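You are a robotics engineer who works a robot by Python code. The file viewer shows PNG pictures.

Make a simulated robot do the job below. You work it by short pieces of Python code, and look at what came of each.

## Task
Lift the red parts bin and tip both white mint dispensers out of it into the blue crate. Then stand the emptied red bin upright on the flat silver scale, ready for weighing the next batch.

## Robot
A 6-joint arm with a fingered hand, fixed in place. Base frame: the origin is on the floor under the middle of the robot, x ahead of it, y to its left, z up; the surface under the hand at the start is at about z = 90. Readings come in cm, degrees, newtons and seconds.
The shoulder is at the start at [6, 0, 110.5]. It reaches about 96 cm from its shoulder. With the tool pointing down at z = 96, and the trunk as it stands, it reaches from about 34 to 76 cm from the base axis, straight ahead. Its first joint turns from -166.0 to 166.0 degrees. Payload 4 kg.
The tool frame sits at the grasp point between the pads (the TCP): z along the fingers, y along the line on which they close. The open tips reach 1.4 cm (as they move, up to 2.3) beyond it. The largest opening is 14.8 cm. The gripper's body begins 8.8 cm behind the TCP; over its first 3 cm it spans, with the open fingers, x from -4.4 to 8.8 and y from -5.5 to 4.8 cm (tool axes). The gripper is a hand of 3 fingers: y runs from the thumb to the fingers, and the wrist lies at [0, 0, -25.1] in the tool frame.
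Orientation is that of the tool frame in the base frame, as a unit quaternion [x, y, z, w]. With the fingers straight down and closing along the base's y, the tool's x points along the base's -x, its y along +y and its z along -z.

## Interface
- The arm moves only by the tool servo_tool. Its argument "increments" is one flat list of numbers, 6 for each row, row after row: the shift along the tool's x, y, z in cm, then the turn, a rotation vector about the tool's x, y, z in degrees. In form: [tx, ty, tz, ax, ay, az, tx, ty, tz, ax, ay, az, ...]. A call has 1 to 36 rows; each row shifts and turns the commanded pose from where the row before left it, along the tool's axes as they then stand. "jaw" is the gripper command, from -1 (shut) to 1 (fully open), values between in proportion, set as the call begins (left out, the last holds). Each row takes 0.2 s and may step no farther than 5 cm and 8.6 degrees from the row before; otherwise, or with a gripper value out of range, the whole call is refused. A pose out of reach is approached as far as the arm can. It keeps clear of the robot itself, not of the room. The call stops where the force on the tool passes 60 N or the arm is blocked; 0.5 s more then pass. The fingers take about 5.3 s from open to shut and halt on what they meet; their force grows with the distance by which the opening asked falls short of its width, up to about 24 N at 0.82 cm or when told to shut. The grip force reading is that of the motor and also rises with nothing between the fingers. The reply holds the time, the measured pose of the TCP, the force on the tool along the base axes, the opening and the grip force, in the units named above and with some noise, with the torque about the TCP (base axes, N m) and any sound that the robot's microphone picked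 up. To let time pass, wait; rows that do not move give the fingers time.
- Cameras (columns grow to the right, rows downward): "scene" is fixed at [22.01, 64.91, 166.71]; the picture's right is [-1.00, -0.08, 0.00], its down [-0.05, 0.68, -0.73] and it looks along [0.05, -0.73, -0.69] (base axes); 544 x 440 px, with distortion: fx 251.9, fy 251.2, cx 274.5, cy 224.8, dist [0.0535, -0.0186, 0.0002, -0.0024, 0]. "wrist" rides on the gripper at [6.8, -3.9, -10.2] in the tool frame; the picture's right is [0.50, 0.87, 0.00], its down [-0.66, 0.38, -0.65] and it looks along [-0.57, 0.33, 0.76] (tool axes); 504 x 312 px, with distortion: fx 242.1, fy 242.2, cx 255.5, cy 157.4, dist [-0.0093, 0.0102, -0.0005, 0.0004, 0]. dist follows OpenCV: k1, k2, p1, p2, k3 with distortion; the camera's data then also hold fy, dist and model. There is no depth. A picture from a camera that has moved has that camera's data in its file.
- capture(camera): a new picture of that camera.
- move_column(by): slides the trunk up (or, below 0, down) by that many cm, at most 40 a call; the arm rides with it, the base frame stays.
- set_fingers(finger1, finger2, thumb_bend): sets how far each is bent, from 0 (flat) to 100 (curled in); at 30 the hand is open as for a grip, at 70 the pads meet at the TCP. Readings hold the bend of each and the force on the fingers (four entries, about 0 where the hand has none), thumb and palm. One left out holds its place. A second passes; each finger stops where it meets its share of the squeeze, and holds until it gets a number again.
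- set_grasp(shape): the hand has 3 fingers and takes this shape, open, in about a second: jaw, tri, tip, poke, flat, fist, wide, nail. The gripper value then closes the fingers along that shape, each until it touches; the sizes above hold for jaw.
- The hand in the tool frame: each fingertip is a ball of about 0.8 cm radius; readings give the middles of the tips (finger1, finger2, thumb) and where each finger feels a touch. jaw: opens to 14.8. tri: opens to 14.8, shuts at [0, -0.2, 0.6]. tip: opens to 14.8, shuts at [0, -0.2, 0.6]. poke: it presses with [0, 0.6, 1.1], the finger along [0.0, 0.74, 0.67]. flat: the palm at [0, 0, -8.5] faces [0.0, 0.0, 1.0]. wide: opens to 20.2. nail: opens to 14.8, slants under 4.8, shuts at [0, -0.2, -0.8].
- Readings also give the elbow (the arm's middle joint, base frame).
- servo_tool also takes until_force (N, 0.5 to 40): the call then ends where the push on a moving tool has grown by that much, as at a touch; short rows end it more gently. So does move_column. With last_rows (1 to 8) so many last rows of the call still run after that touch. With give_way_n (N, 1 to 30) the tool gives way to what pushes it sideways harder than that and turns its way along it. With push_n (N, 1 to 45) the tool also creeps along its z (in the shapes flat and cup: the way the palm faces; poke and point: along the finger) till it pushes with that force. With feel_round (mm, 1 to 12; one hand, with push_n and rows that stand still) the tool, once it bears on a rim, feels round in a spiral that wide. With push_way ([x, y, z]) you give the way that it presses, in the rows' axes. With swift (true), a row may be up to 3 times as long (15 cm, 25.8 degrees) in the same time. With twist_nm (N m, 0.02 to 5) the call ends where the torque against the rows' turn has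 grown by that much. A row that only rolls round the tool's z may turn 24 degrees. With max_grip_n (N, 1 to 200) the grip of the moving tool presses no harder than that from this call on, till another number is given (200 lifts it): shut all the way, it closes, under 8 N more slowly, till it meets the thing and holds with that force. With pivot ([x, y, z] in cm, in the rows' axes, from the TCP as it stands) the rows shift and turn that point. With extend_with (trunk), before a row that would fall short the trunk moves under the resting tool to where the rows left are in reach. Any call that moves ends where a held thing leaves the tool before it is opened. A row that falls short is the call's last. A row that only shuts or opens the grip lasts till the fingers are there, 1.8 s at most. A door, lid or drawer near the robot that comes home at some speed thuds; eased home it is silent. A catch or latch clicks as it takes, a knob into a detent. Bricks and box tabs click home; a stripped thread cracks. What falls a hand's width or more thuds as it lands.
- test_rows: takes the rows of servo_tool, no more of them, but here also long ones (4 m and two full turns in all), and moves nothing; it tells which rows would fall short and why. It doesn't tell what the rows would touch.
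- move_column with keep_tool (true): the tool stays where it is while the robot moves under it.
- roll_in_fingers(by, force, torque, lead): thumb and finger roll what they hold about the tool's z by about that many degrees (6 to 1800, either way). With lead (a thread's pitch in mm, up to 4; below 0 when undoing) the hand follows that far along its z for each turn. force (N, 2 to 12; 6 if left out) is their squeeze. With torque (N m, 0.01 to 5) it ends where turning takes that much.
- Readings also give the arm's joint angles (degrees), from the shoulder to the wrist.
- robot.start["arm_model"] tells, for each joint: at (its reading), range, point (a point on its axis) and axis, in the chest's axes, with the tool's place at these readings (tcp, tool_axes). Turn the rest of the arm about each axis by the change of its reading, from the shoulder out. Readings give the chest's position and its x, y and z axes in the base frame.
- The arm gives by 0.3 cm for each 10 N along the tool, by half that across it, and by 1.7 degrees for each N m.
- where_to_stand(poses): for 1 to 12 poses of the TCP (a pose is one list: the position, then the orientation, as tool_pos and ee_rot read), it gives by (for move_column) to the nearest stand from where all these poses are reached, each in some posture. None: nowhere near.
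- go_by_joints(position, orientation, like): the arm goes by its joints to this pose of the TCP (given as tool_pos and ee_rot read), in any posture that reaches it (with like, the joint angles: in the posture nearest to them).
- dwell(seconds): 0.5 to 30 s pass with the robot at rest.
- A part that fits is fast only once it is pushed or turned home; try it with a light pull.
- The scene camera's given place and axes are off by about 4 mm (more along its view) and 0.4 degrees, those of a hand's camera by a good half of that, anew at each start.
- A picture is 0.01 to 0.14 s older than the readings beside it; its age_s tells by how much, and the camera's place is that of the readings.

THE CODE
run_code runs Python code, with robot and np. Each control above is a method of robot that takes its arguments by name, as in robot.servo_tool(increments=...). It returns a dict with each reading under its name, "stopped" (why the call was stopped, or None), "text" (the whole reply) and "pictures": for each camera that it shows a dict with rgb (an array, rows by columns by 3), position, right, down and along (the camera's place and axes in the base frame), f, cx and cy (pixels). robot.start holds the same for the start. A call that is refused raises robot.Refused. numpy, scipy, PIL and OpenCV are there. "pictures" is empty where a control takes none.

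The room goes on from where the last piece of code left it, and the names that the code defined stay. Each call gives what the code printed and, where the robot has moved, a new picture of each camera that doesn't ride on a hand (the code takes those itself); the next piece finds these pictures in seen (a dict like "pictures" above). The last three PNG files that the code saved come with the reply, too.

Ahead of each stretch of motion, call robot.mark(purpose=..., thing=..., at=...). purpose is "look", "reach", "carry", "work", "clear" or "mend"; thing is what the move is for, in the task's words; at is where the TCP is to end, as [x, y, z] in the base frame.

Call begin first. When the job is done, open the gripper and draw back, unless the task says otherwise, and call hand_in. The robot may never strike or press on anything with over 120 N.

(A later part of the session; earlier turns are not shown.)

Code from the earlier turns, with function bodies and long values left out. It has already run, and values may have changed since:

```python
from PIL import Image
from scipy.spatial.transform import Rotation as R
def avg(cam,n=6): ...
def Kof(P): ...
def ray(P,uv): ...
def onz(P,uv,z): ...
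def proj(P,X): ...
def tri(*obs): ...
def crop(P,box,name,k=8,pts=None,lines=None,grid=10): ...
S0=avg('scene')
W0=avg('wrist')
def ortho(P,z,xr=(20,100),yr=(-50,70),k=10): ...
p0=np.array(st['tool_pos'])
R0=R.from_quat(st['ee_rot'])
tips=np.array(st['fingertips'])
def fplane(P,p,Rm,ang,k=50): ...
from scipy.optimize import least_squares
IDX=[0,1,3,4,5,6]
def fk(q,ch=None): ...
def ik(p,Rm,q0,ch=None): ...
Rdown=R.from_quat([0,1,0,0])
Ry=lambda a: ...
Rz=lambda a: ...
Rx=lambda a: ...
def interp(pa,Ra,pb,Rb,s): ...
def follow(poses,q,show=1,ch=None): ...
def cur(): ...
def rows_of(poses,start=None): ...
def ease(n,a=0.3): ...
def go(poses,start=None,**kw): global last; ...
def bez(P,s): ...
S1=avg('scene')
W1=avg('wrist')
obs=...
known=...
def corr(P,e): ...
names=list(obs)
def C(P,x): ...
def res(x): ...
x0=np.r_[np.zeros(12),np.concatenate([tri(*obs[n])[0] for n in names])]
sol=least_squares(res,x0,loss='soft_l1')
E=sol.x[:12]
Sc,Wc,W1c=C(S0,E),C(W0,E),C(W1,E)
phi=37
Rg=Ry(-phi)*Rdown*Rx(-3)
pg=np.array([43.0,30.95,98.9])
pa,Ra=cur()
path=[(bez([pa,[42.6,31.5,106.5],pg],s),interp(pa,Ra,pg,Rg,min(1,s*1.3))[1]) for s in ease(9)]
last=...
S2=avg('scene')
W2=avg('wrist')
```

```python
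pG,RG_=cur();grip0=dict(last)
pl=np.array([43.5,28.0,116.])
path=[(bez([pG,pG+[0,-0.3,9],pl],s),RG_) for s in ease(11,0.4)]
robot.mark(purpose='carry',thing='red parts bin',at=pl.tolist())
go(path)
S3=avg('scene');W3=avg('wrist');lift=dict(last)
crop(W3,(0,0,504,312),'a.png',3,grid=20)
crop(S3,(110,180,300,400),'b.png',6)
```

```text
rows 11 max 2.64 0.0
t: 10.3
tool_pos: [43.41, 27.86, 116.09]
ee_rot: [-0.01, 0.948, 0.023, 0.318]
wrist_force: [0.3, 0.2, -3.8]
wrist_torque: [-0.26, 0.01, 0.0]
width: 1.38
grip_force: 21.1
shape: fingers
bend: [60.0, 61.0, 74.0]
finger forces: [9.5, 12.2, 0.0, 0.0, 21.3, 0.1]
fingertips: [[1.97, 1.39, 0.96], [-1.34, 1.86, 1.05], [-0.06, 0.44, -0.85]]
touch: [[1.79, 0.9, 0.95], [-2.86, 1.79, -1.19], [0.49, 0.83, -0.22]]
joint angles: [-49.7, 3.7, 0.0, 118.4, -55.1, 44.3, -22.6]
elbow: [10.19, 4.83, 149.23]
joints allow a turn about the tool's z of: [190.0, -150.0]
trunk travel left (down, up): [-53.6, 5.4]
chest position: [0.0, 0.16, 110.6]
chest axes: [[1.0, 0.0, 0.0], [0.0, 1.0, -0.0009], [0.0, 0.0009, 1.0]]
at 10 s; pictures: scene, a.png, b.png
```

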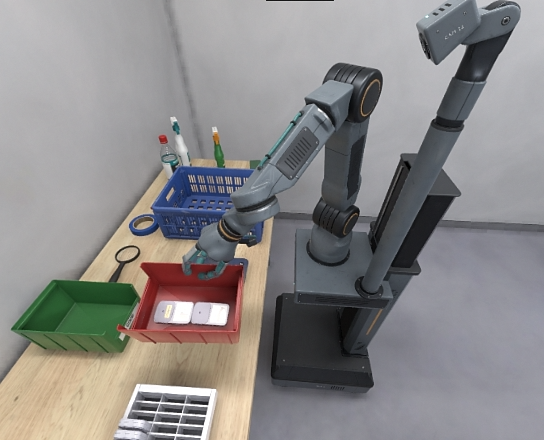

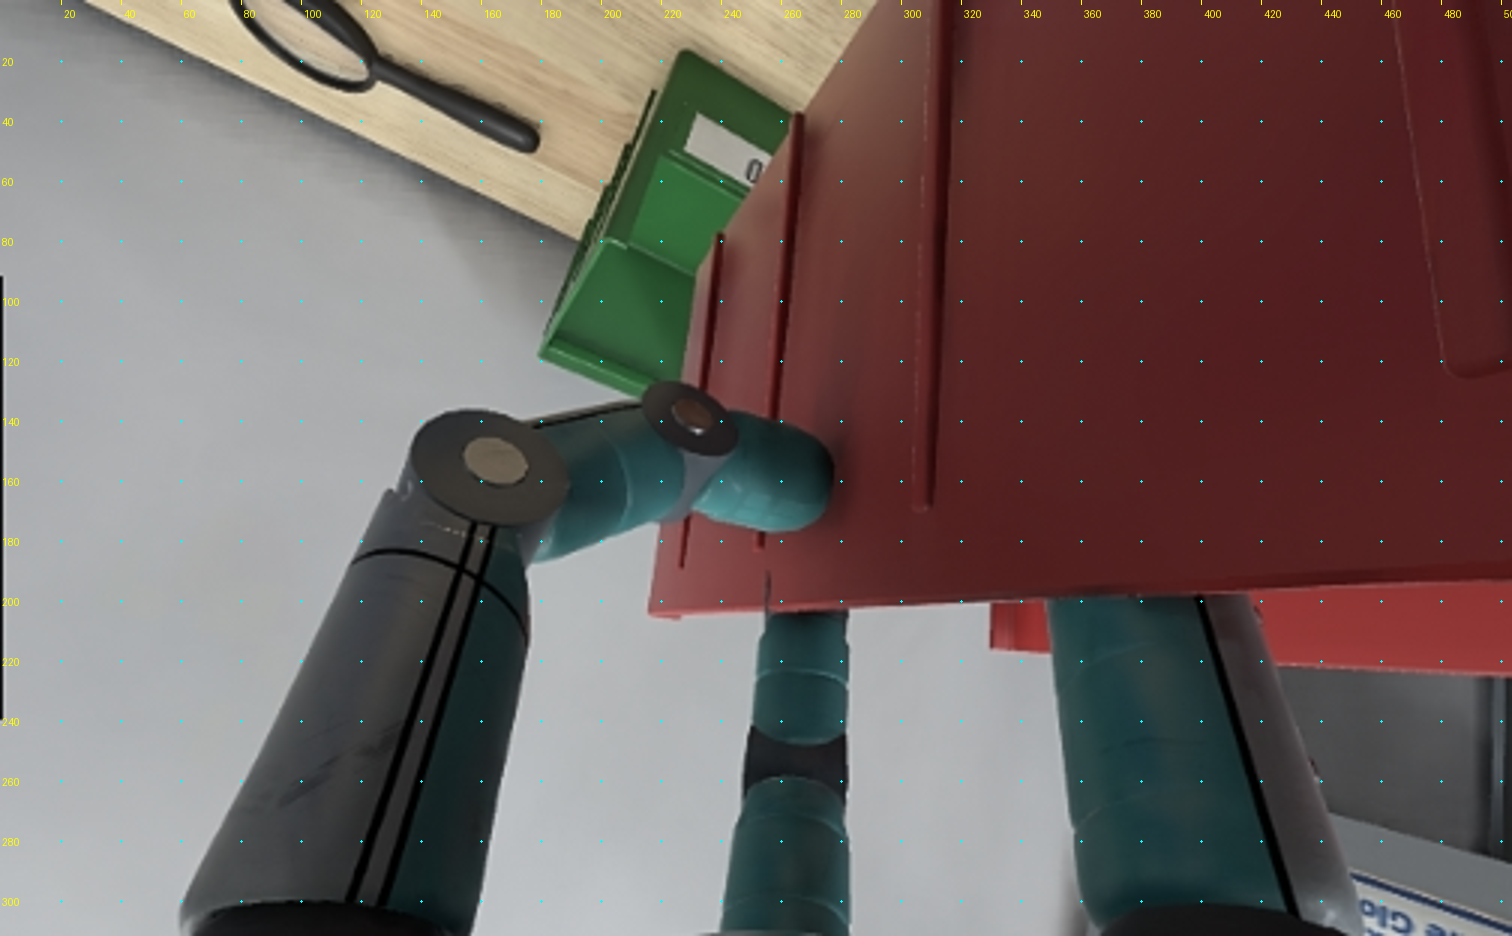

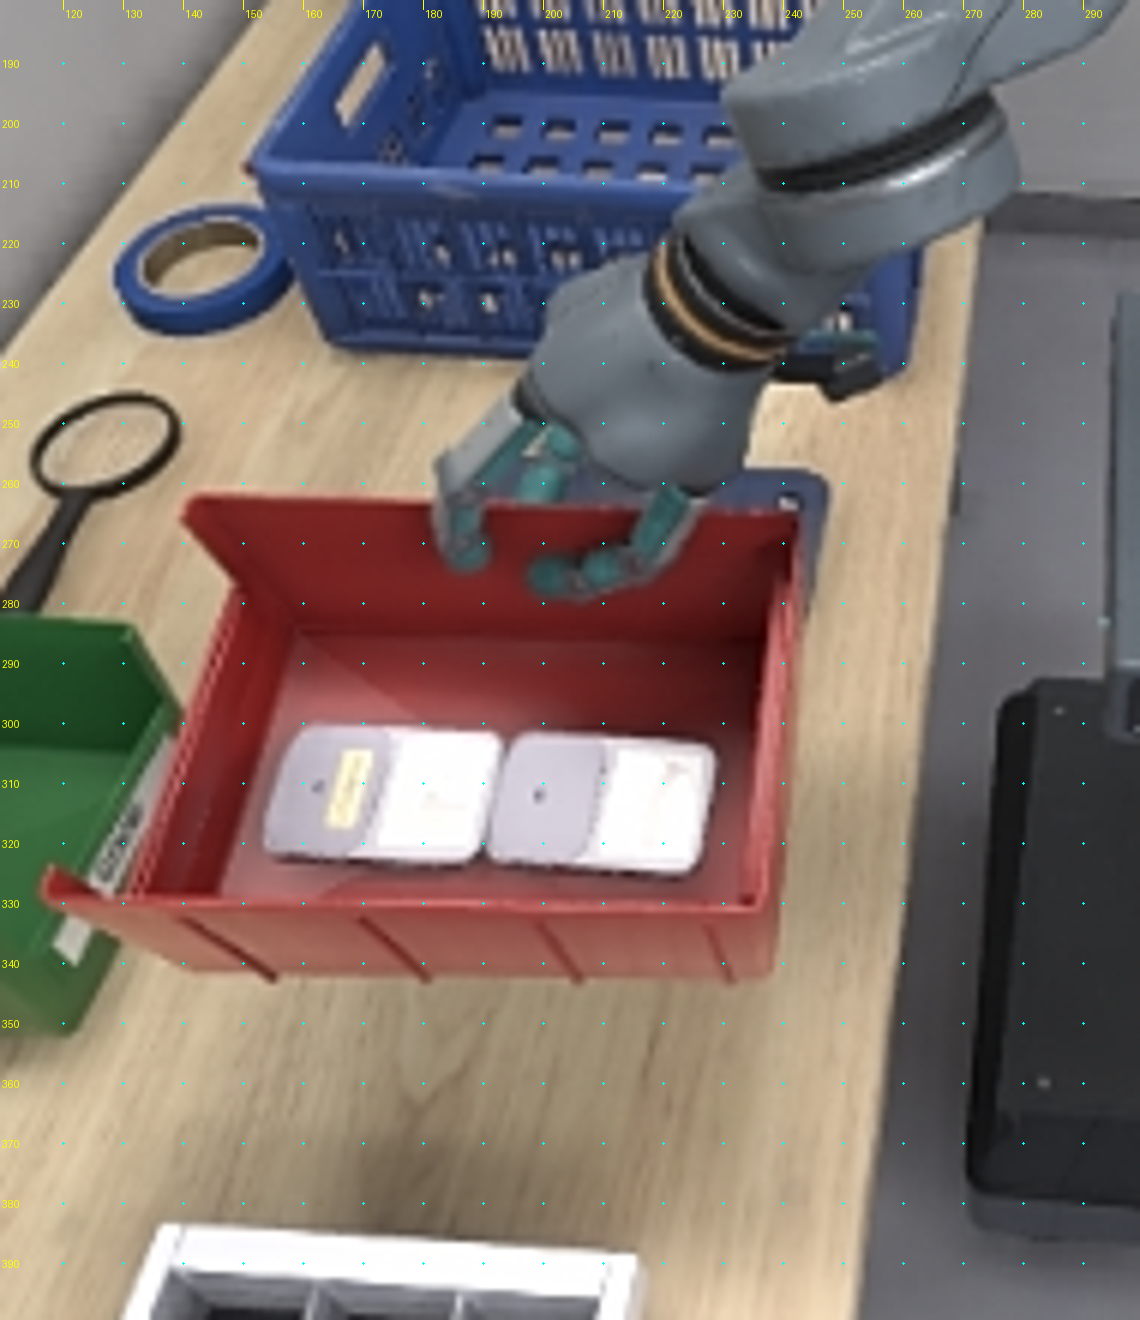

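```python
last=robot.dwell(seconds=1.0);print(last['text'])
S4=avg('scene');W4=avg('wrist')
crop(W4,(190,20,350,225),'a.png',6)
crop(W2,(190,20,350,225),'b.png',6)
d=np.abs(W4['rgb'].astype(int)-W3['rgb']).max(2)
Image.fromarray(np.clip(d*5,0,255).astype(np.uint8)).resize((1008,624)).save('c.png')
```

```text
t: 11.3
tool_pos: [43.43, 27.86, 116.09]
ee_rot: [-0.011, 0.947, 0.025, 0.319]
wrist_force: [-1.0, -0.9, -3.8]
mean force: [0.03, 0.11, -3.57]
wrist_torque: [-0.29, 0.01, 0.0]
width: 1.39
grip_force: 19.1
shape: fingers
bend: [60.0, 61.0, 72.0]
finger forces: [8.4, 11.3, 0.1, 0.1, 19.4, 0.0]
fingertips: [[1.97, 1.39, 0.96], [-1.34, 1.86, 1.05], [0.1, 0.3, -0.85]]
touch: [[1.82, 0.73, 0.88], [-2.76, 1.83, -1.19], [0.53, 0.88, -0.2]]
joint angles: [-49.7, 3.6, 0.0, 118.4, -55.1, 44.2, -22.5]
elbow: [10.19, 4.83, 149.23]
trunk travel left (down, up): [-53.6, 5.4]
chest position: [0.0, 0.16, 110.6]
chest axes: [[1.0, 0.0, 0.0], [0.0, 1.0, -0.0009], [0.0, 0.0009, 1.0]]
at 11 s; pictures: scene, a.png, b.png, c.png
```

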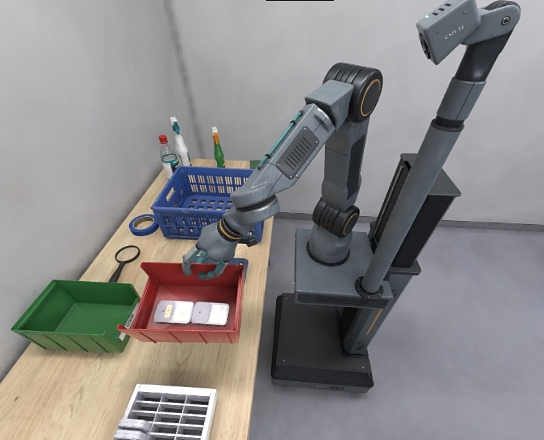

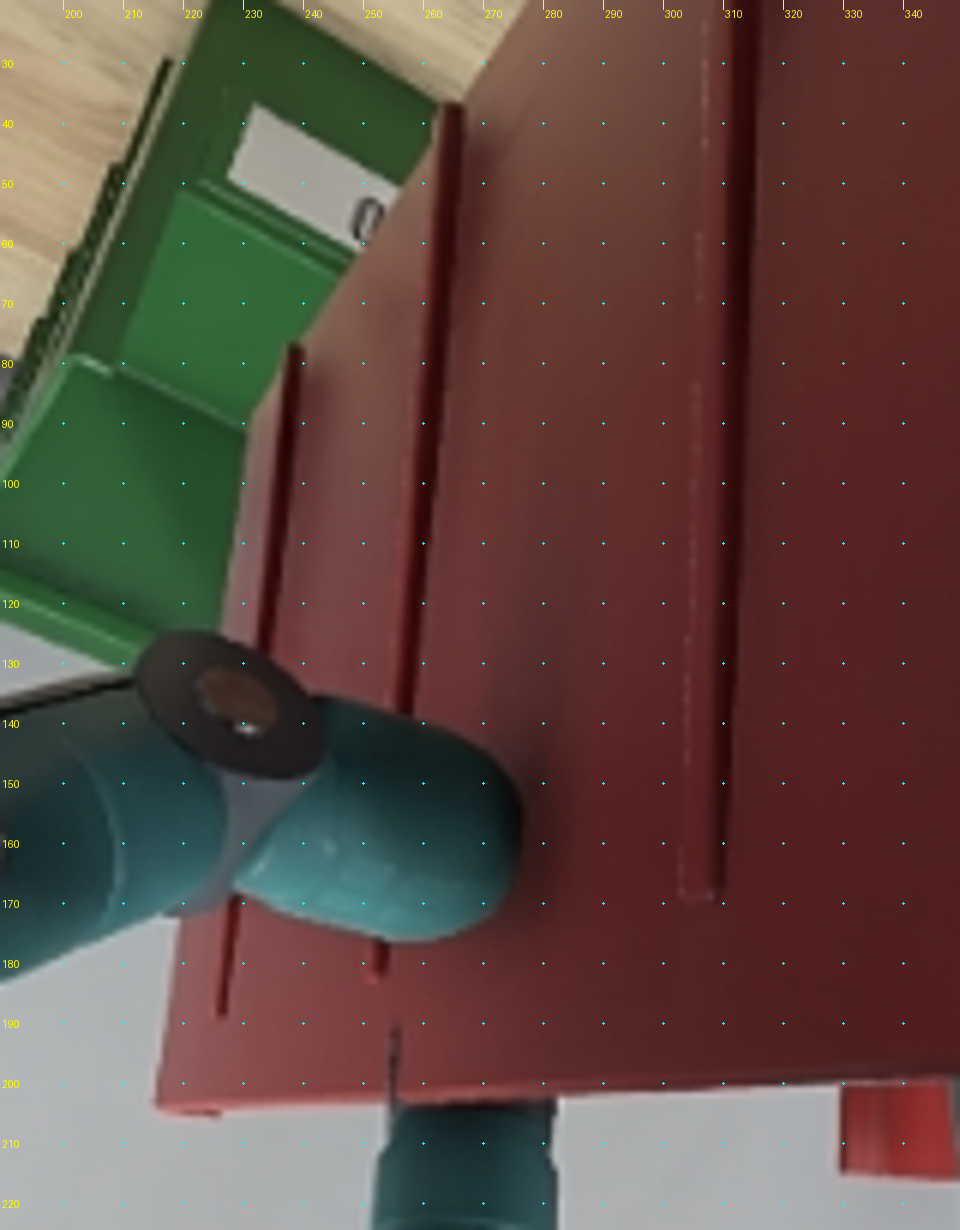

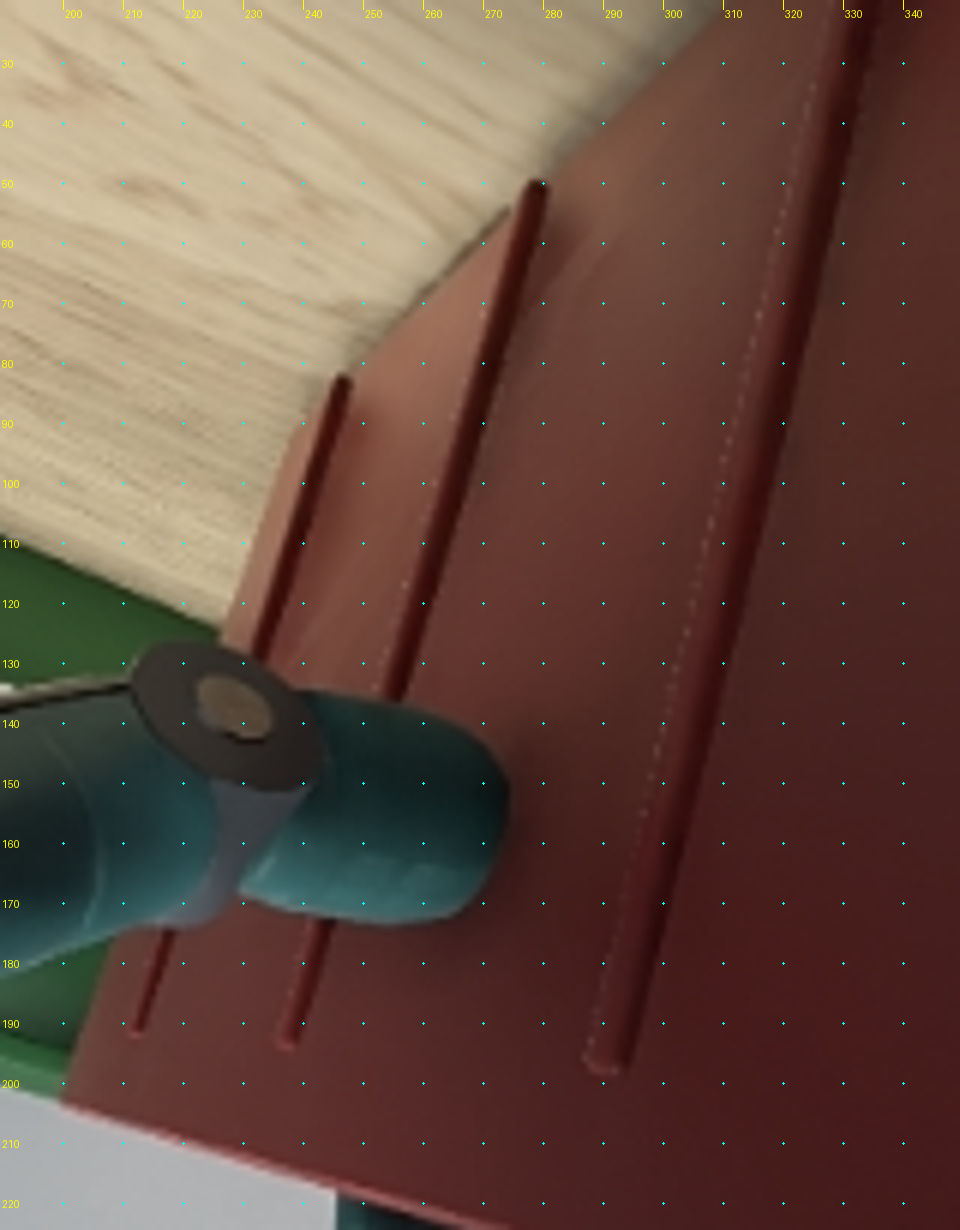

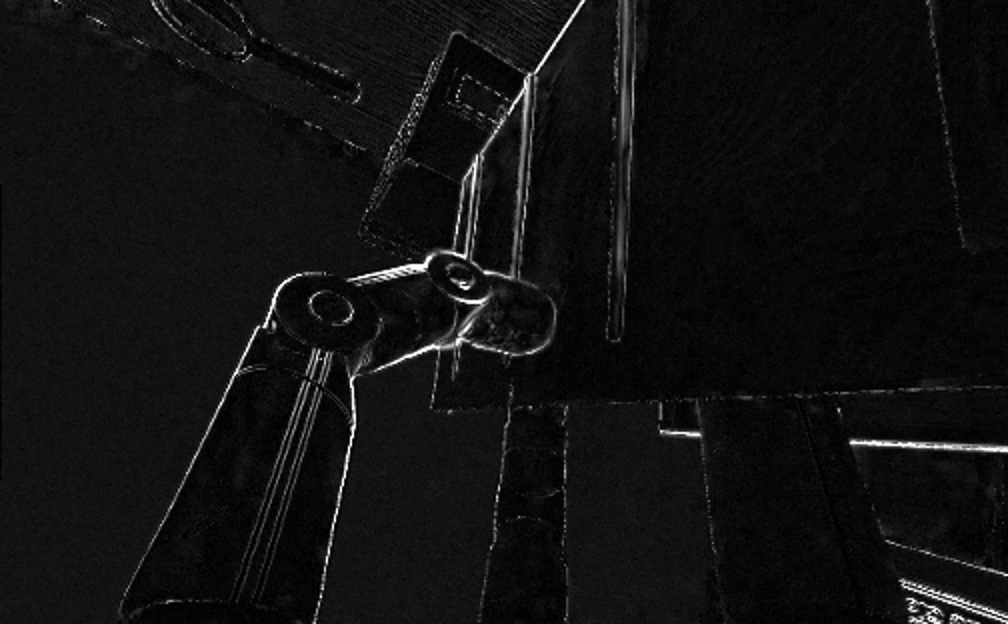

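```python
B0=np.array([43.55,38.52,90.])
BP={n:sol.x[12+3*i:15+3*i]-B0 for i,n in enumerate(names)}
BP['bbl']=np.array([32.4,45.5,90])-B0;BP['fbl']=np.array([54.7,45.5,90])-B0;BP['fbr']=np.array([54.7,31.5,90])-B0;BP['bbr']=np.array([32.4,31.5,90])-B0
BP['ftr_in']=np.array([55.08,32.3,102.5])-B0
# rib ends from the picture at the grip (bin on the table, shifted)
def fitbin(ob,x0):
    def f(x):
        Rb=R.from_rotvec(x[3:]);return np.concatenate([(proj(C(P,E),x[:3]+Rb.apply(BP[n]))[0]-uv)/(0.6 if P['rgb'].shape[1]==544 else 1.5) for P,n,uv in ob])
    r=least_squares(f,x0,loss='soft_l1');print('rms',np.sqrt(np.mean(r.fun**2)).round(2),'pos',r.x[:3].round(2),'rpy',R.from_rotvec(r.x[3:]).as_euler('xyz',degrees=True).round(1));return r.x[:3],R.from_rotvec(r.x[3:])
b2=fitbin([(S2,'btr',(245.5,309.8)),(S2,'btl',(235.8,371.5)),(S2,'ftr',(161,304.8)),(S2,'ftl',(134.6,364.6)),(S2,'bbl',(239,385.2)),(S2,'dot1',(207,351.3)),(S2,'dot2',(175.1,349.5)),(W2,'ftr',(199.5,203.5)),(W2,'fbr',(239,90))],np.r_[B0,0,0,0])
def onwall(P,uv,b,y=-7.45):
    o,d=ray(C(P,E),uv);o=b[1].inv().apply(o-b[0]);d=b[1].inv().apply(d);return o+d*(y-o[1])/d[1]
for n,uv,y in [('r1t',(212,192.3),-7.42),('r2t',(237.3,194.3),-7.42),('r3t',(290,198.3),-7.42),('r1b',(246.6,81.7),-7.42),('r2b',(279,49.3),-7.42),('r4t',(477,212.5),-7.42)]:
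    BP[n]=onwall(W2,uv,b2,y);print(n,BP[n].round(2))
for n in ('rib_b','rib_t','rib2_t','rib3_t'):print(n,BP[n].round(2))
ob=[(S3,'btr',(242.7,265)),(S3,'btl',(236.3,331.2)),(S3,'ftr',(141.5,262)),(S3,'ftl',(116.3,329)),(S3,'bbl',(238,342.5)),(S3,'fbl',(140.5,341)),(S3,'dot1',(199.3,312)),(S3,'dot2',(162.5,310.6)),(W4,'ftr',(215.3,204.3)),(W4,'fbr',(231,89)),(W4,'ftl_in',(329.3,215))]
b4=fitbin(ob,np.r_[B0+[0,-3,17],0,0,0])
b4=fitbin(ob+[(W4,'r1t',(226.3,189.2)),(W4,'r2t',(252,183)),(W4,'r3t',(306.3,169.7)),(W4,'r1b',(238.6,76.6)),(W4,'r2b',(264.7,36.5))],np.r_[B0+[0,-3,17],0,0,0])
pc,Rc=cur()
Tp=Rc.inv().apply(b4[0]-pc);TR=Rc.inv()*b4[1]
print('touch in bin',TR.inv().apply(np.array(last['touch'])-Tp).round(2))
print('tips in bin',TR.inv().apply(np.array(last['fingertips'])-Tp).round(2))
print('touch at grip',b2[1].inv().apply(pG+RG_.apply(np.array(grip0['touch']))-b2[0]).round(2))
print('tips at grip',b2[1].inv().apply(pG+RG_.apply(np.array(grip0['fingertips']))-b2[0]).round(2))
print('tool axes in bin',TR.inv().as_matrix().round(2))
```

```text
rms 0.33 pos [43.38 39.14 90.1 ] rpy [-0.2 -0.4  0.3]
r1t [ 7.66 -7.42 11.4 ]
r2t [ 1.86 -7.42 11.47]
r3t [-3.82 -7.42 11.54]
r1b [ 7.62 -7.42  0.98]
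r2b [ 1.78 -7.42  1.09]
r4t [-9.54 -7.42 11.6 ]
rib_b [ 7.5  -7.48  1.04]
rib_t [ 7.45 -7.5  11.41]
rib2_t [ 1.71 -7.51 11.59]
rib3_t [-4.22 -7.58 12.  ]
rms 1.36 pos [ 44.06  34.49 104.98] rpy [-10.1  -4.1   4.3]
rms 1.27 pos [ 44.06  34.41 105.05] rpy [-10.3  -3.8   4.2]
touch in bin [[-1.38 -7.25  8.21]
 [ 1.33 -7.2  12.59]
 [-0.9  -7.47  9.82]]
tips in bin [[-1.44 -6.57  8.21]
 [ 1.39 -6.6  10.  ]
 [-0.92 -8.2  10.45]]
touch at grip [[-1.09 -7.06  6.94]
 [ 1.84 -7.24  9.19]
 [-0.46 -7.46  9.47]]
tips at grip [[-1.16 -6.67  6.94]
 [ 1.7  -6.66  9.21]
 [-0.64 -7.91  9.35]]
tool axes in bin [[-0.83  0.04  0.55]
 [ 0.15  0.98  0.16]
 [-0.53  0.22 -0.82]]
at 11 s; pictures: none, as the robot has not moved
```

```python
from scipy.interpolate import PchipInterpolator
LIP=np.array([11.5,0,6.8])
def tool_from_bin(pb,Rb):
    Rt=Rb*TR.inv();return pb-Rt.apply(Tp),Rt
def tool_from_lip(L,yaw,pitch,roll=0):
    Rb=Rz(yaw)*Ry(pitch)*Rx(roll);return tool_from_bin(np.array(L)-Rb.apply(LIP),Rb)
boxes={'crate+y':([32,-5.2,90],[72,-3.6,107]),'crate-y':([32,-34.2,90],[72,-32.4,107]),'crate-x':([31.8,-34,90],[33.4,-4,107]),'crate+x':([70.4,-34,90],[72,-4,107]),
'table':([29,-80,80],[95,90,90]),'green':([66,25.5,90],[89,40.5,102.6]),'scale':([35.5,5.8,90],[57.3,22.5,92]),'bottles':([52,-80,90],[92,-42,120])}
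g=np.array(np.meshgrid(np.linspace(-11.5,11.6,24),np.linspace(-7.5,7.5,16),np.linspace(0,12.5,13),indexing='ij')).reshape(3,-1).T
binpts=g[(np.abs(g[:,0])>11.4)|(np.abs(g[:,1])>7.4)|(g[:,2]==0)]
hand=np.array([[0,0,-10,5.2],[0,0,-13,5],[0,0,-16,4.3],[0,0,-19,4.3],[0,0,-22,5],[0,0,-25,6.5],[7.3,-4.2,-10.8,2.2],[5.5,3.2,-4.8,1.2],[-5.5,3.2,-4.8,1.2],[0,-5.5,-4.5,1.2]])
def bd(P,b): return np.linalg.norm(np.maximum(0,np.maximum(np.array(b[0])-P,P-np.array(b[1]))),axis=1)
def check(poses,show=2):
    q=np.array(last['joint angles'])[IDX];ch=np.array(last['chest position'])
    for i,(p,Rt) in enumerate(poses):
        qn,e=ik(p,Rt,q,ch);dq=np.abs(qn-q).max();q=qn;pts=fk(q,ch)[2]
        Pb=p+Rt.apply(Tp+TR.apply(binpts))
        Ph=np.vstack([p+Rt.apply(hand[:,:3]),np.linspace(pts[3],pts[4],6)]);rh=np.r_[hand[:,3],[6]*6]
        db=min((bd(Pb,b).min().round(1),n) for n,b in boxes.items());dh=min(((bd(Ph,b)-rh).min().round(1),n) for n,b in boxes.items())
        if i%show==0 or i==len(poses)-1: print(i,p.round(1),q.round(0),'e',round(e,1),'dq',dq.round(0),'bin',float(db[0]),db[1],'hand',float(dh[0]),dh[1])
L0=b4[0]+b4[1].apply(LIP);r0,pi0,y0=b4[1].as_euler('xyz',degrees=True);print(L0)
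YAW=-128
# carry: TCP on a curve, bin yawing and starting to tilt
pE,RE=tool_from_lip([55,-18.8,112.5],YAW,35);print(pE)
def carry(s):
    sm=lambda a:(lambda t:t*t*(3-2*t))(np.clip(a,0,1))
    Rb=Rz(y0+(YAW-y0)*s)*Ry(pi0*(1-sm(s/.4))+35*np.clip((s-.5)/.5,0,1)**2)*Rx(r0*(1-sm(s/.35)))
    return bez([pc,[44,18,123],[50,0,124],pE],s),Rb*TR.inv()
path1=[carry(s) for s in ease(32,0.2)]
check(path1)
lz=PchipInterpolator([35,60,85,105,125,135],[112.5,106.5,102.5,102.5,106.5,109.5])
path2=[tool_from_lip([55,-18.8,float(lz(th))],YAW,th) for th in np.arange(35,136,5)]
check(path1[::4]+path2,1)
```

```text
[ 54.97860273  36.43669206 112.47765854]
[ 53.35328231  -7.30543537 121.72725243]
0 [ 43.4  27.8 116.2] [-50.   4. 119. -56.  44. -22.] e 0.0 dq 1.0 bin 10.8 green hand 24.9 scale
2 [ 43.5  27.  116.6] [-50.   3. 118. -56.  47. -20.] e 0.0 dq 2.0 bin 10.2 green hand 25.3 scale
4 [ 43.7  25.5 117.6] [-49.   3. 117. -57.  52. -18.] e 0.0 dq 2.0 bin 9.0 green hand 26.0 scale
6 [ 44.   23.  118.8] [-47.   2. 115. -56.  57. -15.] e 0.0 dq 2.0 bin 8.0 green hand 25.1 crate+y
8 [ 44.6  20.1 119.9] [-44.   0. 114. -56.  61. -10.] e 0.0 dq 2.0 bin 8.0 green hand 23.8 crate+y
10 [ 45.2  17.1 120.8] [-41.  -0. 113. -56.  65.  -6.] e 0.0 dq 2.0 bin 9.1 green hand 22.7 crate+y
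12 [ 46.   14.  121.6] [-38.   1. 110. -58.  71.  -3.] e 0.0 dq 3.0 bin 10.7 crate+y hand 21.8 crate+y
14 [ 46.9  10.9 122.1] [-34.   3. 107. -59.  77.  -0.] e 0.0 dq 3.0 bin 7.3 crate+y hand 20.9 crate+y
16 [ 47.8   7.8 122.5] [-30.   5. 104. -61.  83.   2.] e 0.0 dq 3.0 bin 5.8 crate+y hand 20.2 crate+y
18 [ 48.8   4.7 122.8] [-25.   7.  99. -60.  87.   3.] e 0.0 dq 3.0 bin 5.6 crate+y hand 19.5 crate+y
20 [ 49.8   1.8 122.8] [-19.  10.  95. -58.  91.   4.] e 0.0 dq 3.0 bin 5.3 crate+y hand 18.9 crate+y
22 [ 50.8  -0.9 122.7] [-13.  12.  90. -54.  94.   5.] e 0.0 dq 3.0 bin 5.0 crate+y hand 18.3 crate+y
24 [ 51.7  -3.4 122.5] [ -6.  14.  86. -48.  95.   7.] e 0.0 dq 3.0 bin 4.6 crate+y hand 17.9 crate+y
26 [ 52.5  -5.5 122.2] [  0.  14.  84. -40.  92.  10.] e 0.0 dq 4.0 bin 4.2 crate+y hand 17.5 crate+y
28 [ 53.1  -6.7 121.9] [  5.  14.  85. -33.  89.  14.] e 0.0 dq 3.0 bin 4.0 crate+y hand 17.3 crate+y
30 [ 53.3  -7.2 121.7] [  7.  14.  86. -30.  86.  16.] e 0.0 dq 1.0 bin 3.9 crate+y hand 17.1 crate+y
31 [ 53.4  -7.3 121.7] [  7.  14.  86. -29.  86.  16.] e 0.0 dq 0.0 bin 3.9 crate+y hand 17.1 crate+y
0 [ 43.4  27.8 116.2] [-50.   4. 119. -56.  44. -22.] e 0.0 dq 1.0 bin 10.8 green hand 24.9 scale
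1 [ 43.7  25.5 117.6] [-49.   3. 117. -57.  52. -18.] e 0.0 dq 8.0 bin 9.0 green hand 26.0 scale
2 [ 44.6  20.1 119.9] [-44.   0. 114. -56.  61. -10.] e 0.0 dq 9.0 bin 8.0 green hand 23.8 crate+y
3 [ 46.   14.  121.6] [-38.   1. 110. -58.  71.  -3.] e 0.0 dq 10.0 bin 10.7 crate+y hand 21.8 crate+y
4 [ 47.8   7.8 122.5] [-30.   5. 104. -61.  83.   2.] e 0.0 dq 12.0 bin 5.8 crate+y hand 20.2 crate+y
5 [ 49.8   1.8 122.8] [-19.  10.  95. -58.  91.   4.] e 0.0 dq 11.0 bin 5.3 crate+y hand 18.9 crate+y
6 [ 51.7  -3.4 122.5] [ -6.  14.  86. -48.  95.   7.] e 0.0 dq 13.0 bin 4.6 crate+y hand 17.9 crate+y
7 [ 53.1  -6.7 121.9] [  5.  14.  85. -33.  89.  14.] e 0.0 dq 15.0 bin 4.0 crate+y hand 17.3 crate+y
8 [ 53.4  -7.3 121.7] [  7.  14.  86. -29.  86.  16.] e 0.0 dq 4.0 bin 3.9 crate+y hand 17.1 crate+y
9 [ 52.8  -8.  121. ] [ 10.  11.  90. -22.  80.  14.] e 0.0 dq 7.0 bin 3.3 crate+y hand 16.5 crate+y
10 [ 52.3  -8.7 120.3] [ 14.  10.  95. -14.  74.  11.] e 0.0 dq 8.0 bin 2.9 crate+y hand 15.8 crate+y
11 [ 51.7  -9.4 119.6] [18.  8. 99. -6. 70.  6.] e 0.0 dq 8.0 bin 2.6 crate+y hand 15.1 crate+y
12 [ 51.1 -10.2 118.9] [ 22.   7. 102.   2.  67.  -1.] e 0.0 dq 8.0 bin 2.4 crate+y hand 14.5 crate+y
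13 [ 50.5 -11.  118.3] [ 26.   7. 106.  11.  65.  -9.] e 0.0 dq 8.0 bin 2.4 crate+y hand 13.9 crate+y
14 [ 49.8 -11.8 117.5] [ 31.   7. 109.  19.  64. -18.] e 0.0 dq 9.0 bin 2.4 crate+y hand 13.3 crate+y
15 [ 49.2 -12.6 116.6] [ 35.   8. 112.  26.  65. -27.] e 0.0 dq 9.0 bin 2.4 crate+y hand 12.6 crate+y
16 [ 48.5 -13.5 115.7] [ 39.   9. 115.  32.  67. -36.] e 0.0 dq 9.0 bin 2.6 crate+y hand 12.1 crate+y
17 [ 47.9 -14.3 115. ] [ 43.  11. 117.  37.  71. -45.] e 0.0 dq 9.0 bin 2.9 crate+y hand 11.9 crate+y
18 [ 47.2 -15.1 114.6] [ 47.  13. 119.  40.  75. -53.] e 0.0 dq 8.0 bin 3.3 crate+y hand 10.7 crate-x
19 [ 46.6 -16.  114.4] [ 50.  15. 120.  41.  80. -60.] e 0.0 dq 7.0 bin 3.6 crate+y hand 9.4 crate-x
20 [ 46.  -16.8 114.1] [ 53.  18. 120.  42.  86. -67.] e 0.0 dq 7.0 bin 3.6 crate+y hand 8.1 crate-x
21 [ 45.3 -17.6 113.7] [ 56.  21. 121.  42.  91. -73.] e 0.0 dq 6.0 bin 3.7 crate+y hand 6.7 crate-x
22 [ 44.8 -18.3 113.2] [ 58.  24. 121.  41.  96. -79.] e 0.0 dq 6.0 bin 3.3 crate-y hand 5.2 crate-x
23 [ 44.2 -19.  113.1] [ 60.  27. 121.  40. 102. -85.] e 0.0 dq 6.0 bin 2.9 crate-y hand 4.0 crate-x
24 [ 43.7 -19.7 113.4] [ 62.  30. 121.  38. 108. -89.] e 0.0 dq 6.0 bin 2.7 crate-y hand 3.3 crate-x
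25 [ 43.2 -20.3 114. ] [ 63.  32. 120.  36. 115. -94.] e 0.0 dq 6.0 bin 2.7 crate-y hand 2.9 crate-x
26 [ 42.7 -20.9 114.5] [ 64.  35. 120.  33. 121. -98.] e 0.0 dq 7.0 bin 2.8 crate-y hand 2.3 crate-x
27 [ 42.3 -21.4 115.1] [  65.   37.  120.   30.  128. -103.] e 0.0 dq 7.0 bin 3.1 crate-y hand 1.8 crate-x
28 [ 41.9 -21.9 115.8] [  65.   39.  119.   26.  136. -109.] e 0.0 dq 7.0 bin 3.6 crate-y hand 1.4 crate-x
at 11 s; pictures: none, as the robot has not moved
```

```python
LX,LY=56.5,-18.3
pE,RE=tool_from_lip([LX,LY,110.3],YAW,55)
def carry(s):
    sm=lambda a:(lambda t:t*t*(3-2*t))(np.clip(a,0,1))
    sy=s+0.35*s*(1-s)*s*2
    Rb=Rz(y0+(YAW-y0)*sy)*Ry(pi0*(1-sm(s/.4))+55*np.clip((s-.4)/.6,0,1)**2.0)*Rx(r0*(1-sm(s/.35)))
    return bez([pc,[44,17,124],[51,-3,127],pE],s),Rb*TR.inv()
path1=[carry(s) for s in ease(36,0.2)]
check(path1,3)
r=rows_of(path1);t=robot.test_rows(increments=[float(x) for x in r.ravel()]);print(t['text'],np.linalg.norm(r[:,3:],axis=1).max())
mind=min(bd(p+Rt.apply(Tp+TR.apply(binpts)),b).min() for p,Rt in path1 for b in boxes.values());print(mind)
if mind>3.5 and 'every row is in reach' in t['text']:
    robot.mark(purpose='carry',thing='red parts bin',at=pE.tolist())
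    go(path1)
    S5=avg('scene');W5=avg('wrist')
    crop(W5,(0,0,504,312),'a.png',3,grid=20)
    crop(S5,(130,100,300,260),'b.png',7)
```

```text
0 [ 43.4  27.8 116.1] [-50.   4. 119. -56.  44. -22.] e 0.0 dq 1.0 bin 10.9 green hand 24.9 scale
3 [ 43.5  26.6 117. ] [-50.   3. 118. -56.  49. -20.] e 0.0 dq 2.0 bin 9.9 green hand 25.5 scale
6 [ 43.9  23.7 118.7] [-48.   2. 116. -57.  56. -16.] e 0.0 dq 3.0 bin 8.3 green hand 25.6 crate+y
9 [ 44.6  19.5 120.6] [-44.   1. 113. -57.  64. -10.] e 0.0 dq 2.0 bin 8.4 green hand 24.0 crate+y
12 [ 45.6  15.1 122.1] [-39.   1. 109. -58.  73.  -3.] e 0.0 dq 3.0 bin 11.5 green hand 22.9 crate+y
15 [ 46.8  10.5 123.3] [-34.   4. 104. -61.  84.   1.] e 0.0 dq 4.0 bin 7.6 crate+y hand 22.1 crate+y
18 [ 48.1   6.  124.1] [-27.   7.  97. -61.  92.   2.] e 0.0 dq 3.0 bin 6.7 crate+y hand 21.3 crate+y
21 [ 49.3   1.7 124.4] [-17.  10.  90. -57.  97.   3.] e 0.0 dq 3.0 bin 6.4 crate+y hand 20.6 crate+y
24 [ 50.5  -2.3 124.2] [ -7.  12.  86. -48.  97.   5.] e 0.0 dq 3.0 bin 5.7 crate+y hand 19.8 crate+y
27 [ 51.5  -5.8 123.6] [  4.  11.  86. -34.  91.   7.] e 0.0 dq 5.0 bin 4.9 crate+y hand 19.0 crate+y
30 [ 52.3  -8.3 122.6] [ 14.  10.  91. -16.  80.   6.] e 0.0 dq 6.0 bin 4.0 crate+y hand 18.1 crate+y
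33 [ 52.6  -9.5 121.9] [19.  9. 95. -4. 73.  2.] e 0.0 dq 3.0 bin 3.4 crate+y hand 17.3 crate+y
35 [ 52.6  -9.7 121.7] [21.  8. 96. -1. 72.  1.] e 0.0 dq 1.0 bin 3.3 crate+y hand 17.2 crate+y
every row is in reach
fingertips at the last pose, as now bent (base frame): [[55.2, -9.3, 121.6], [53.2, -11.7, 120.4], [52.5, -10.0, 122.5]] 5.737178718015806
3.301261214670151
at 11 s; pictures: scene
```

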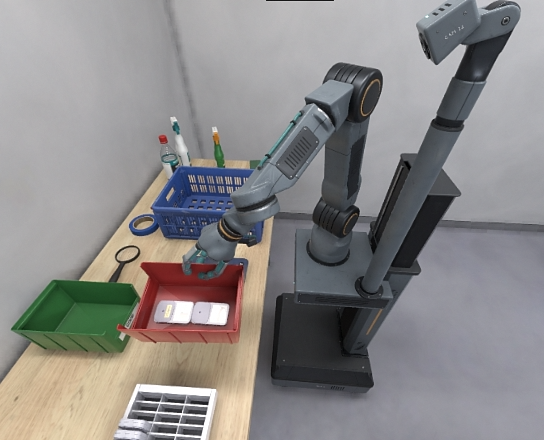

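```python
LX,LY=56.5,-18.5
pE,RE=tool_from_lip([LX,LY,111.3],YAW,55)
path1=[carry(s) for s in ease(36,0.2)]
mind=min(bd(p+Rt.apply(Tp+TR.apply(binpts)),b).min() for p,Rt in path1 for b in boxes.values());print(mind)
if mind>3.5:
    robot.mark(purpose='carry',thing='red parts bin',at=pE.tolist())
    go(path1)
    S5=avg('scene');W5=avg('wrist')
    crop(W5,(0,0,504,312),'a.png',3,grid=20)
    crop(S5,(130,100,300,260),'b.png',7)
```

```text
3.9524677585205747
rows 36 max 1.62 5.74
t: 19.5
tool_pos: [52.74, -9.89, 122.66]
ee_rot: [0.917, 0.348, 0.195, -0.023]
wrist_force: [0.3, -0.9, -3.8]
wrist_torque: [0.05, 0.32, -0.01]
width: 1.33
grip_force: 21.0
shape: fingers
bend: [60.0, 61.0, 75.0]
finger forces: [11.1, 9.4, 0.0, 0.0, 21.0, 0.0]
fingertips: [[1.81, 1.49, 1.02], [-1.49, 1.63, 0.98], [0.1, 0.3, -0.85]]
touch: [[3.78, 1.55, -5.36], [-1.5, 1.08, 0.94], [0.41, 0.77, -0.2]]
joint angles: [20.6, 8.3, 0.0, 94.0, -2.2, 74.7, 0.7]
elbow: [14.85, -3.15, 148.71]
joints allow a turn about the tool's z of: [170.0, -170.0]
trunk travel left (down, up): [-53.6, 5.4]
chest position: [0.06, 0.05, 110.48]
chest axes: [[1.0, 0.0, -0.0004], [0.0, 1.0, -0.0002], [0.0004, 0.0002, 1.0]]
at 19 s; pictures: scene, a.png, b.png
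```

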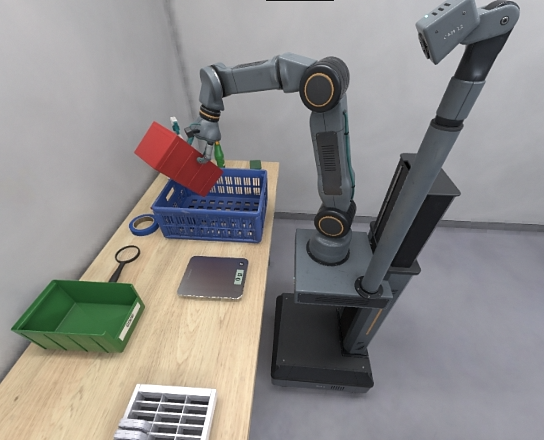

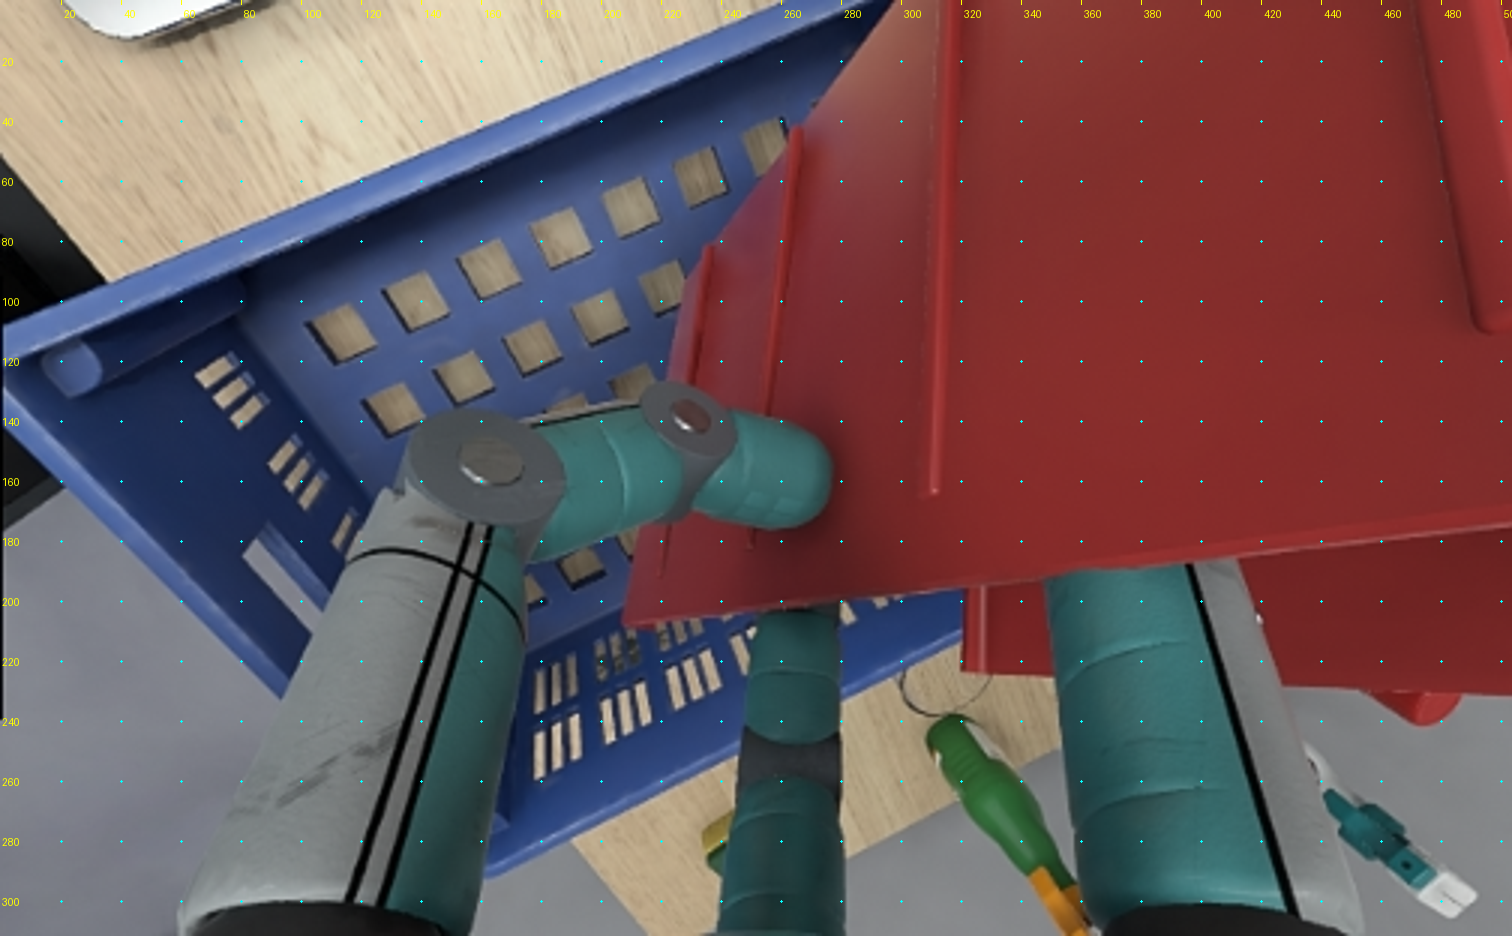

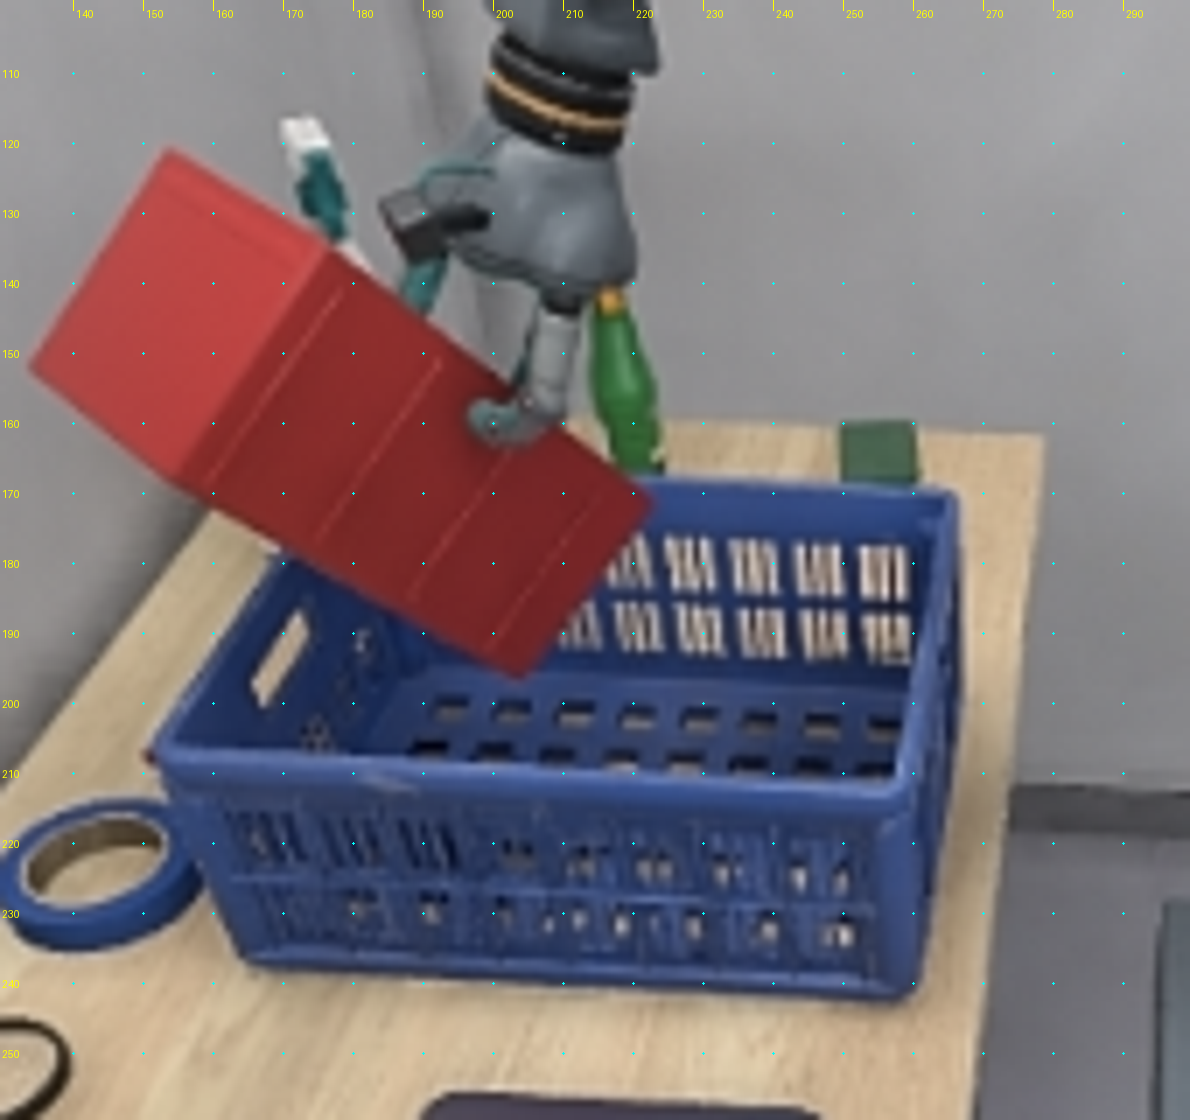

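```python
ob=[(S5,'btr',(177,135)),(S5,'btl',(153.5,120.3)),(S5,'ftr',(223,171)),(S5,'bbl',(133.5,152)),(S5,'bbr',(154.5,168.5)),(S5,'fbr',(204,196.7)),(W5,'ftr',(206.7,208)),(W5,'fbr',(228,93.5)),(W5,'ftl_in',(319.7,223)),(W5,'r1t',(220,191.7)),(W5,'r2t',(249.7,182)),(W5,'r3t',(309,164)),(W5,'r1b',(235.3,81)),(W5,'r2b',(264.3,41.3))]
pc5,Rc5=cur()
b5=fitbin(ob,np.r_[pc5+Rc5.apply(Tp),(Rc5*TR).as_rotvec()])
Tp4,TR4=Tp,TR
Tp=Rc5.inv().apply(b5[0]-pc5);TR=Rc5.inv()*b5[1]
print('tips in bin',TR.inv().apply(np.array(last['fingertips'])-Tp).round(2))
print('change',np.degrees((TR4.inv()*TR).as_rotvec()).round(1))
print('tool axes in bin',TR.inv().as_matrix().round(2))
L5=b5[0]+b5[1].apply(LIP);print(L5)
W5c=C(W5,E)
print('crate corner -x-y',tri((W5c,(162,292)),(Sc,(266.5,169))),'-x+y',onz(W5c,(0,108),106.5),onz(W5c,(0,141),106.5),onz(W5c,(260,0),106.5),onz(W5c,(319,213),106.5))
Rdev=(Rz(YAW)*Ry(53)).inv()*b5[1];print(np.degrees(Rdev.as_rotvec()))
lz=PchipInterpolator([53,70,88,105,125,135],[L5[2],107.5,104.5,104.5,107.5,110.5])
def pour(th):
    w=np.clip((90-th)/37,0,1)
    L=np.array([LX+(L5[0]-LX)*w,-18.0+(L5[1]+18.0)*w,float(lz(th))])
    Rb=Rz(YAW)*Ry(th)*R.from_rotvec(Rdev.as_rotvec()*w)
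    return tool_from_bin(L-Rb.apply(LIP),Rb)
path2=[pour(53+(124-53)*s) for s in ease(24,0.2)]
check(path2,2)
```

```text
rms 1.23 pos [ 63.84  -9.64 116.1 ] rpy [  -1.6   52.5 -133.4]
tips in bin [[-1.5  -6.41  8.44]
 [ 1.31 -6.53 10.16]
 [-0.97 -8.   10.69]]
change [ 2.8 -2.3 -3.3]
tool axes in bin [[-0.86 -0.01  0.51]
 [ 0.08  0.99  0.15]
 [-0.5   0.17 -0.85]]
[ 55.45685701 -18.77269271 111.11385673]
crate corner -x-y (array([ 32.35, -33.95, 105.91]), [0.26, 0.26]) -x+y [ 34.00979493  -3.00928145 106.5       ] [ 31.85433424  -5.51824965 106.5       ] [ 60.61861228  -3.0281856  106.5       ] [ 59.84288971 -33.19051499 106.5       ]
[ 2.69308718 -0.47065634 -3.2876896 ]
0 [ 52.7  -9.9 122.6] [21.  8. 94. -2. 74.  0.] e 0.0 dq 1.0 bin 4.0 crate+y hand 18.1 crate+y
2 [ 52.3 -10.4 122.1] [23.  8. 97.  4. 73. -4.] e 0.0 dq 3.0 bin 3.7 crate+y hand 17.6 crate+y
4 [ 51.6 -11.3 121.2] [ 29.   7. 102.  13.  71. -14.] e 0.0 dq 6.0 bin 3.3 crate+y hand 16.8 crate+y
6 [ 50.6 -12.4 120. ] [ 35.   8. 107.  24.  71. -27.] e 0.0 dq 7.0 bin 2.9 crate+y hand 15.7 crate+y
8 [ 49.7 -13.6 118.4] [ 40.  10. 112.  33.  74. -41.] e 0.0 dq 7.0 bin 2.7 crate+y hand 14.5 crate+y
10 [ 48.7 -14.7 116.9] [ 46.  13. 115.  39.  79. -55.] e 0.0 dq 7.0 bin 2.7 crate+y hand 12.2 crate-y
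12 [ 47.8 -15.8 116.3] [ 50.  16. 117.  42.  86. -66.] e 0.0 dq 5.0 bin 2.8 crate+y hand 10.6 crate-y
14 [ 46.9 -17.  115.8] [ 54.  20. 119.  43.  94. -75.] e 0.0 dq 5.0 bin 2.9 crate+y hand 8.9 crate-x
16 [ 46.  -18.1 115.1] [ 57.  25. 119.  42. 102. -85.] e 0.0 dq 4.0 bin 3.0 crate+y hand 6.6 crate-x
18 [ 45.2 -19.1 115. ] [ 60.  30. 120.  39. 111. -93.] e 0.0 dq 5.0 bin 3.4 crate+y hand 4.8 crate-x
20 [ 44.6 -19.9 115.2] [ 61.  33. 119.  37. 119. -99.] e 0.0 dq 3.0 bin 4.0 crate-y hand 3.6 crate-x
22 [ 44.4 -20.3 115.4] [  62.   35.  119.   35.  123. -102.] e 0.0 dq 2.0 bin 4.0 crate-y hand 3.0 crate-x
23 [ 44.3 -20.3 115.4] [  62.   35.  119.   35.  123. -103.] e 0.0 dq 1.0 bin 4.0 crate-y hand 2.9 crate-x
at 19 s; pictures: none, as the robot has not moved
```

```python
lz=PchipInterpolator([53,70,88,105,125,135,150],[L5[2],107.5,104.5,104.5,107.8,111,116])
path2=[pour(53+(130-53)*s) for s in ease(25,0.2)]
robot.mark(purpose='work',thing='tip both white mint dispensers into the blue crate',at=path2[-1][0].tolist())
go(path2)
S6=avg('scene');W6=avg('wrist')
crop(W6,(0,0,504,312),'a.png',3,grid=20)
crop(S6,(140,100,320,260),'b.png',7)
```

```text
rows 25 max 1.17 3.92
t: 24.8
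tool_pos: [43.57, -20.84, 116.22]
ee_rot: [0.616, 0.207, 0.69, -0.319]
wrist_force: [-0.5, -0.2, -2.7]
wrist_torque: [0.1, 0.32, 0.01]
width: 1.47
grip_force: 19.8
shape: fingers
bend: [60.0, 61.0, 71.0]
finger forces: [12.6, 7.3, 0.0, 0.1, 19.2, 0.0]
fingertips: [[1.53, 2.09, 1.0], [-1.72, 1.51, 0.92], [0.1, 0.3, -0.85]]
touch: [[1.61, 1.49, 0.99], [-1.58, 0.89, 1.02], [-0.38, 0.86, -0.28]]
joint angles: [62.6, 37.0, 0.0, 119.3, 30.6, 131.9, -108.5]
elbow: [18.28, -23.75, 139.5]
joints allow a turn about the tool's z of: [280.0, -60.0]
trunk travel left (down, up): [-53.6, 5.4]
chest position: [0.03, -0.1, 110.52]
chest axes: [[1.0, 0.0, -0.0002], [0.0, 1.0, 0.0005], [0.0002, -0.0005, 1.0]]
heard: thud
at 25 s; pictures: scene, a.png, b.png
```

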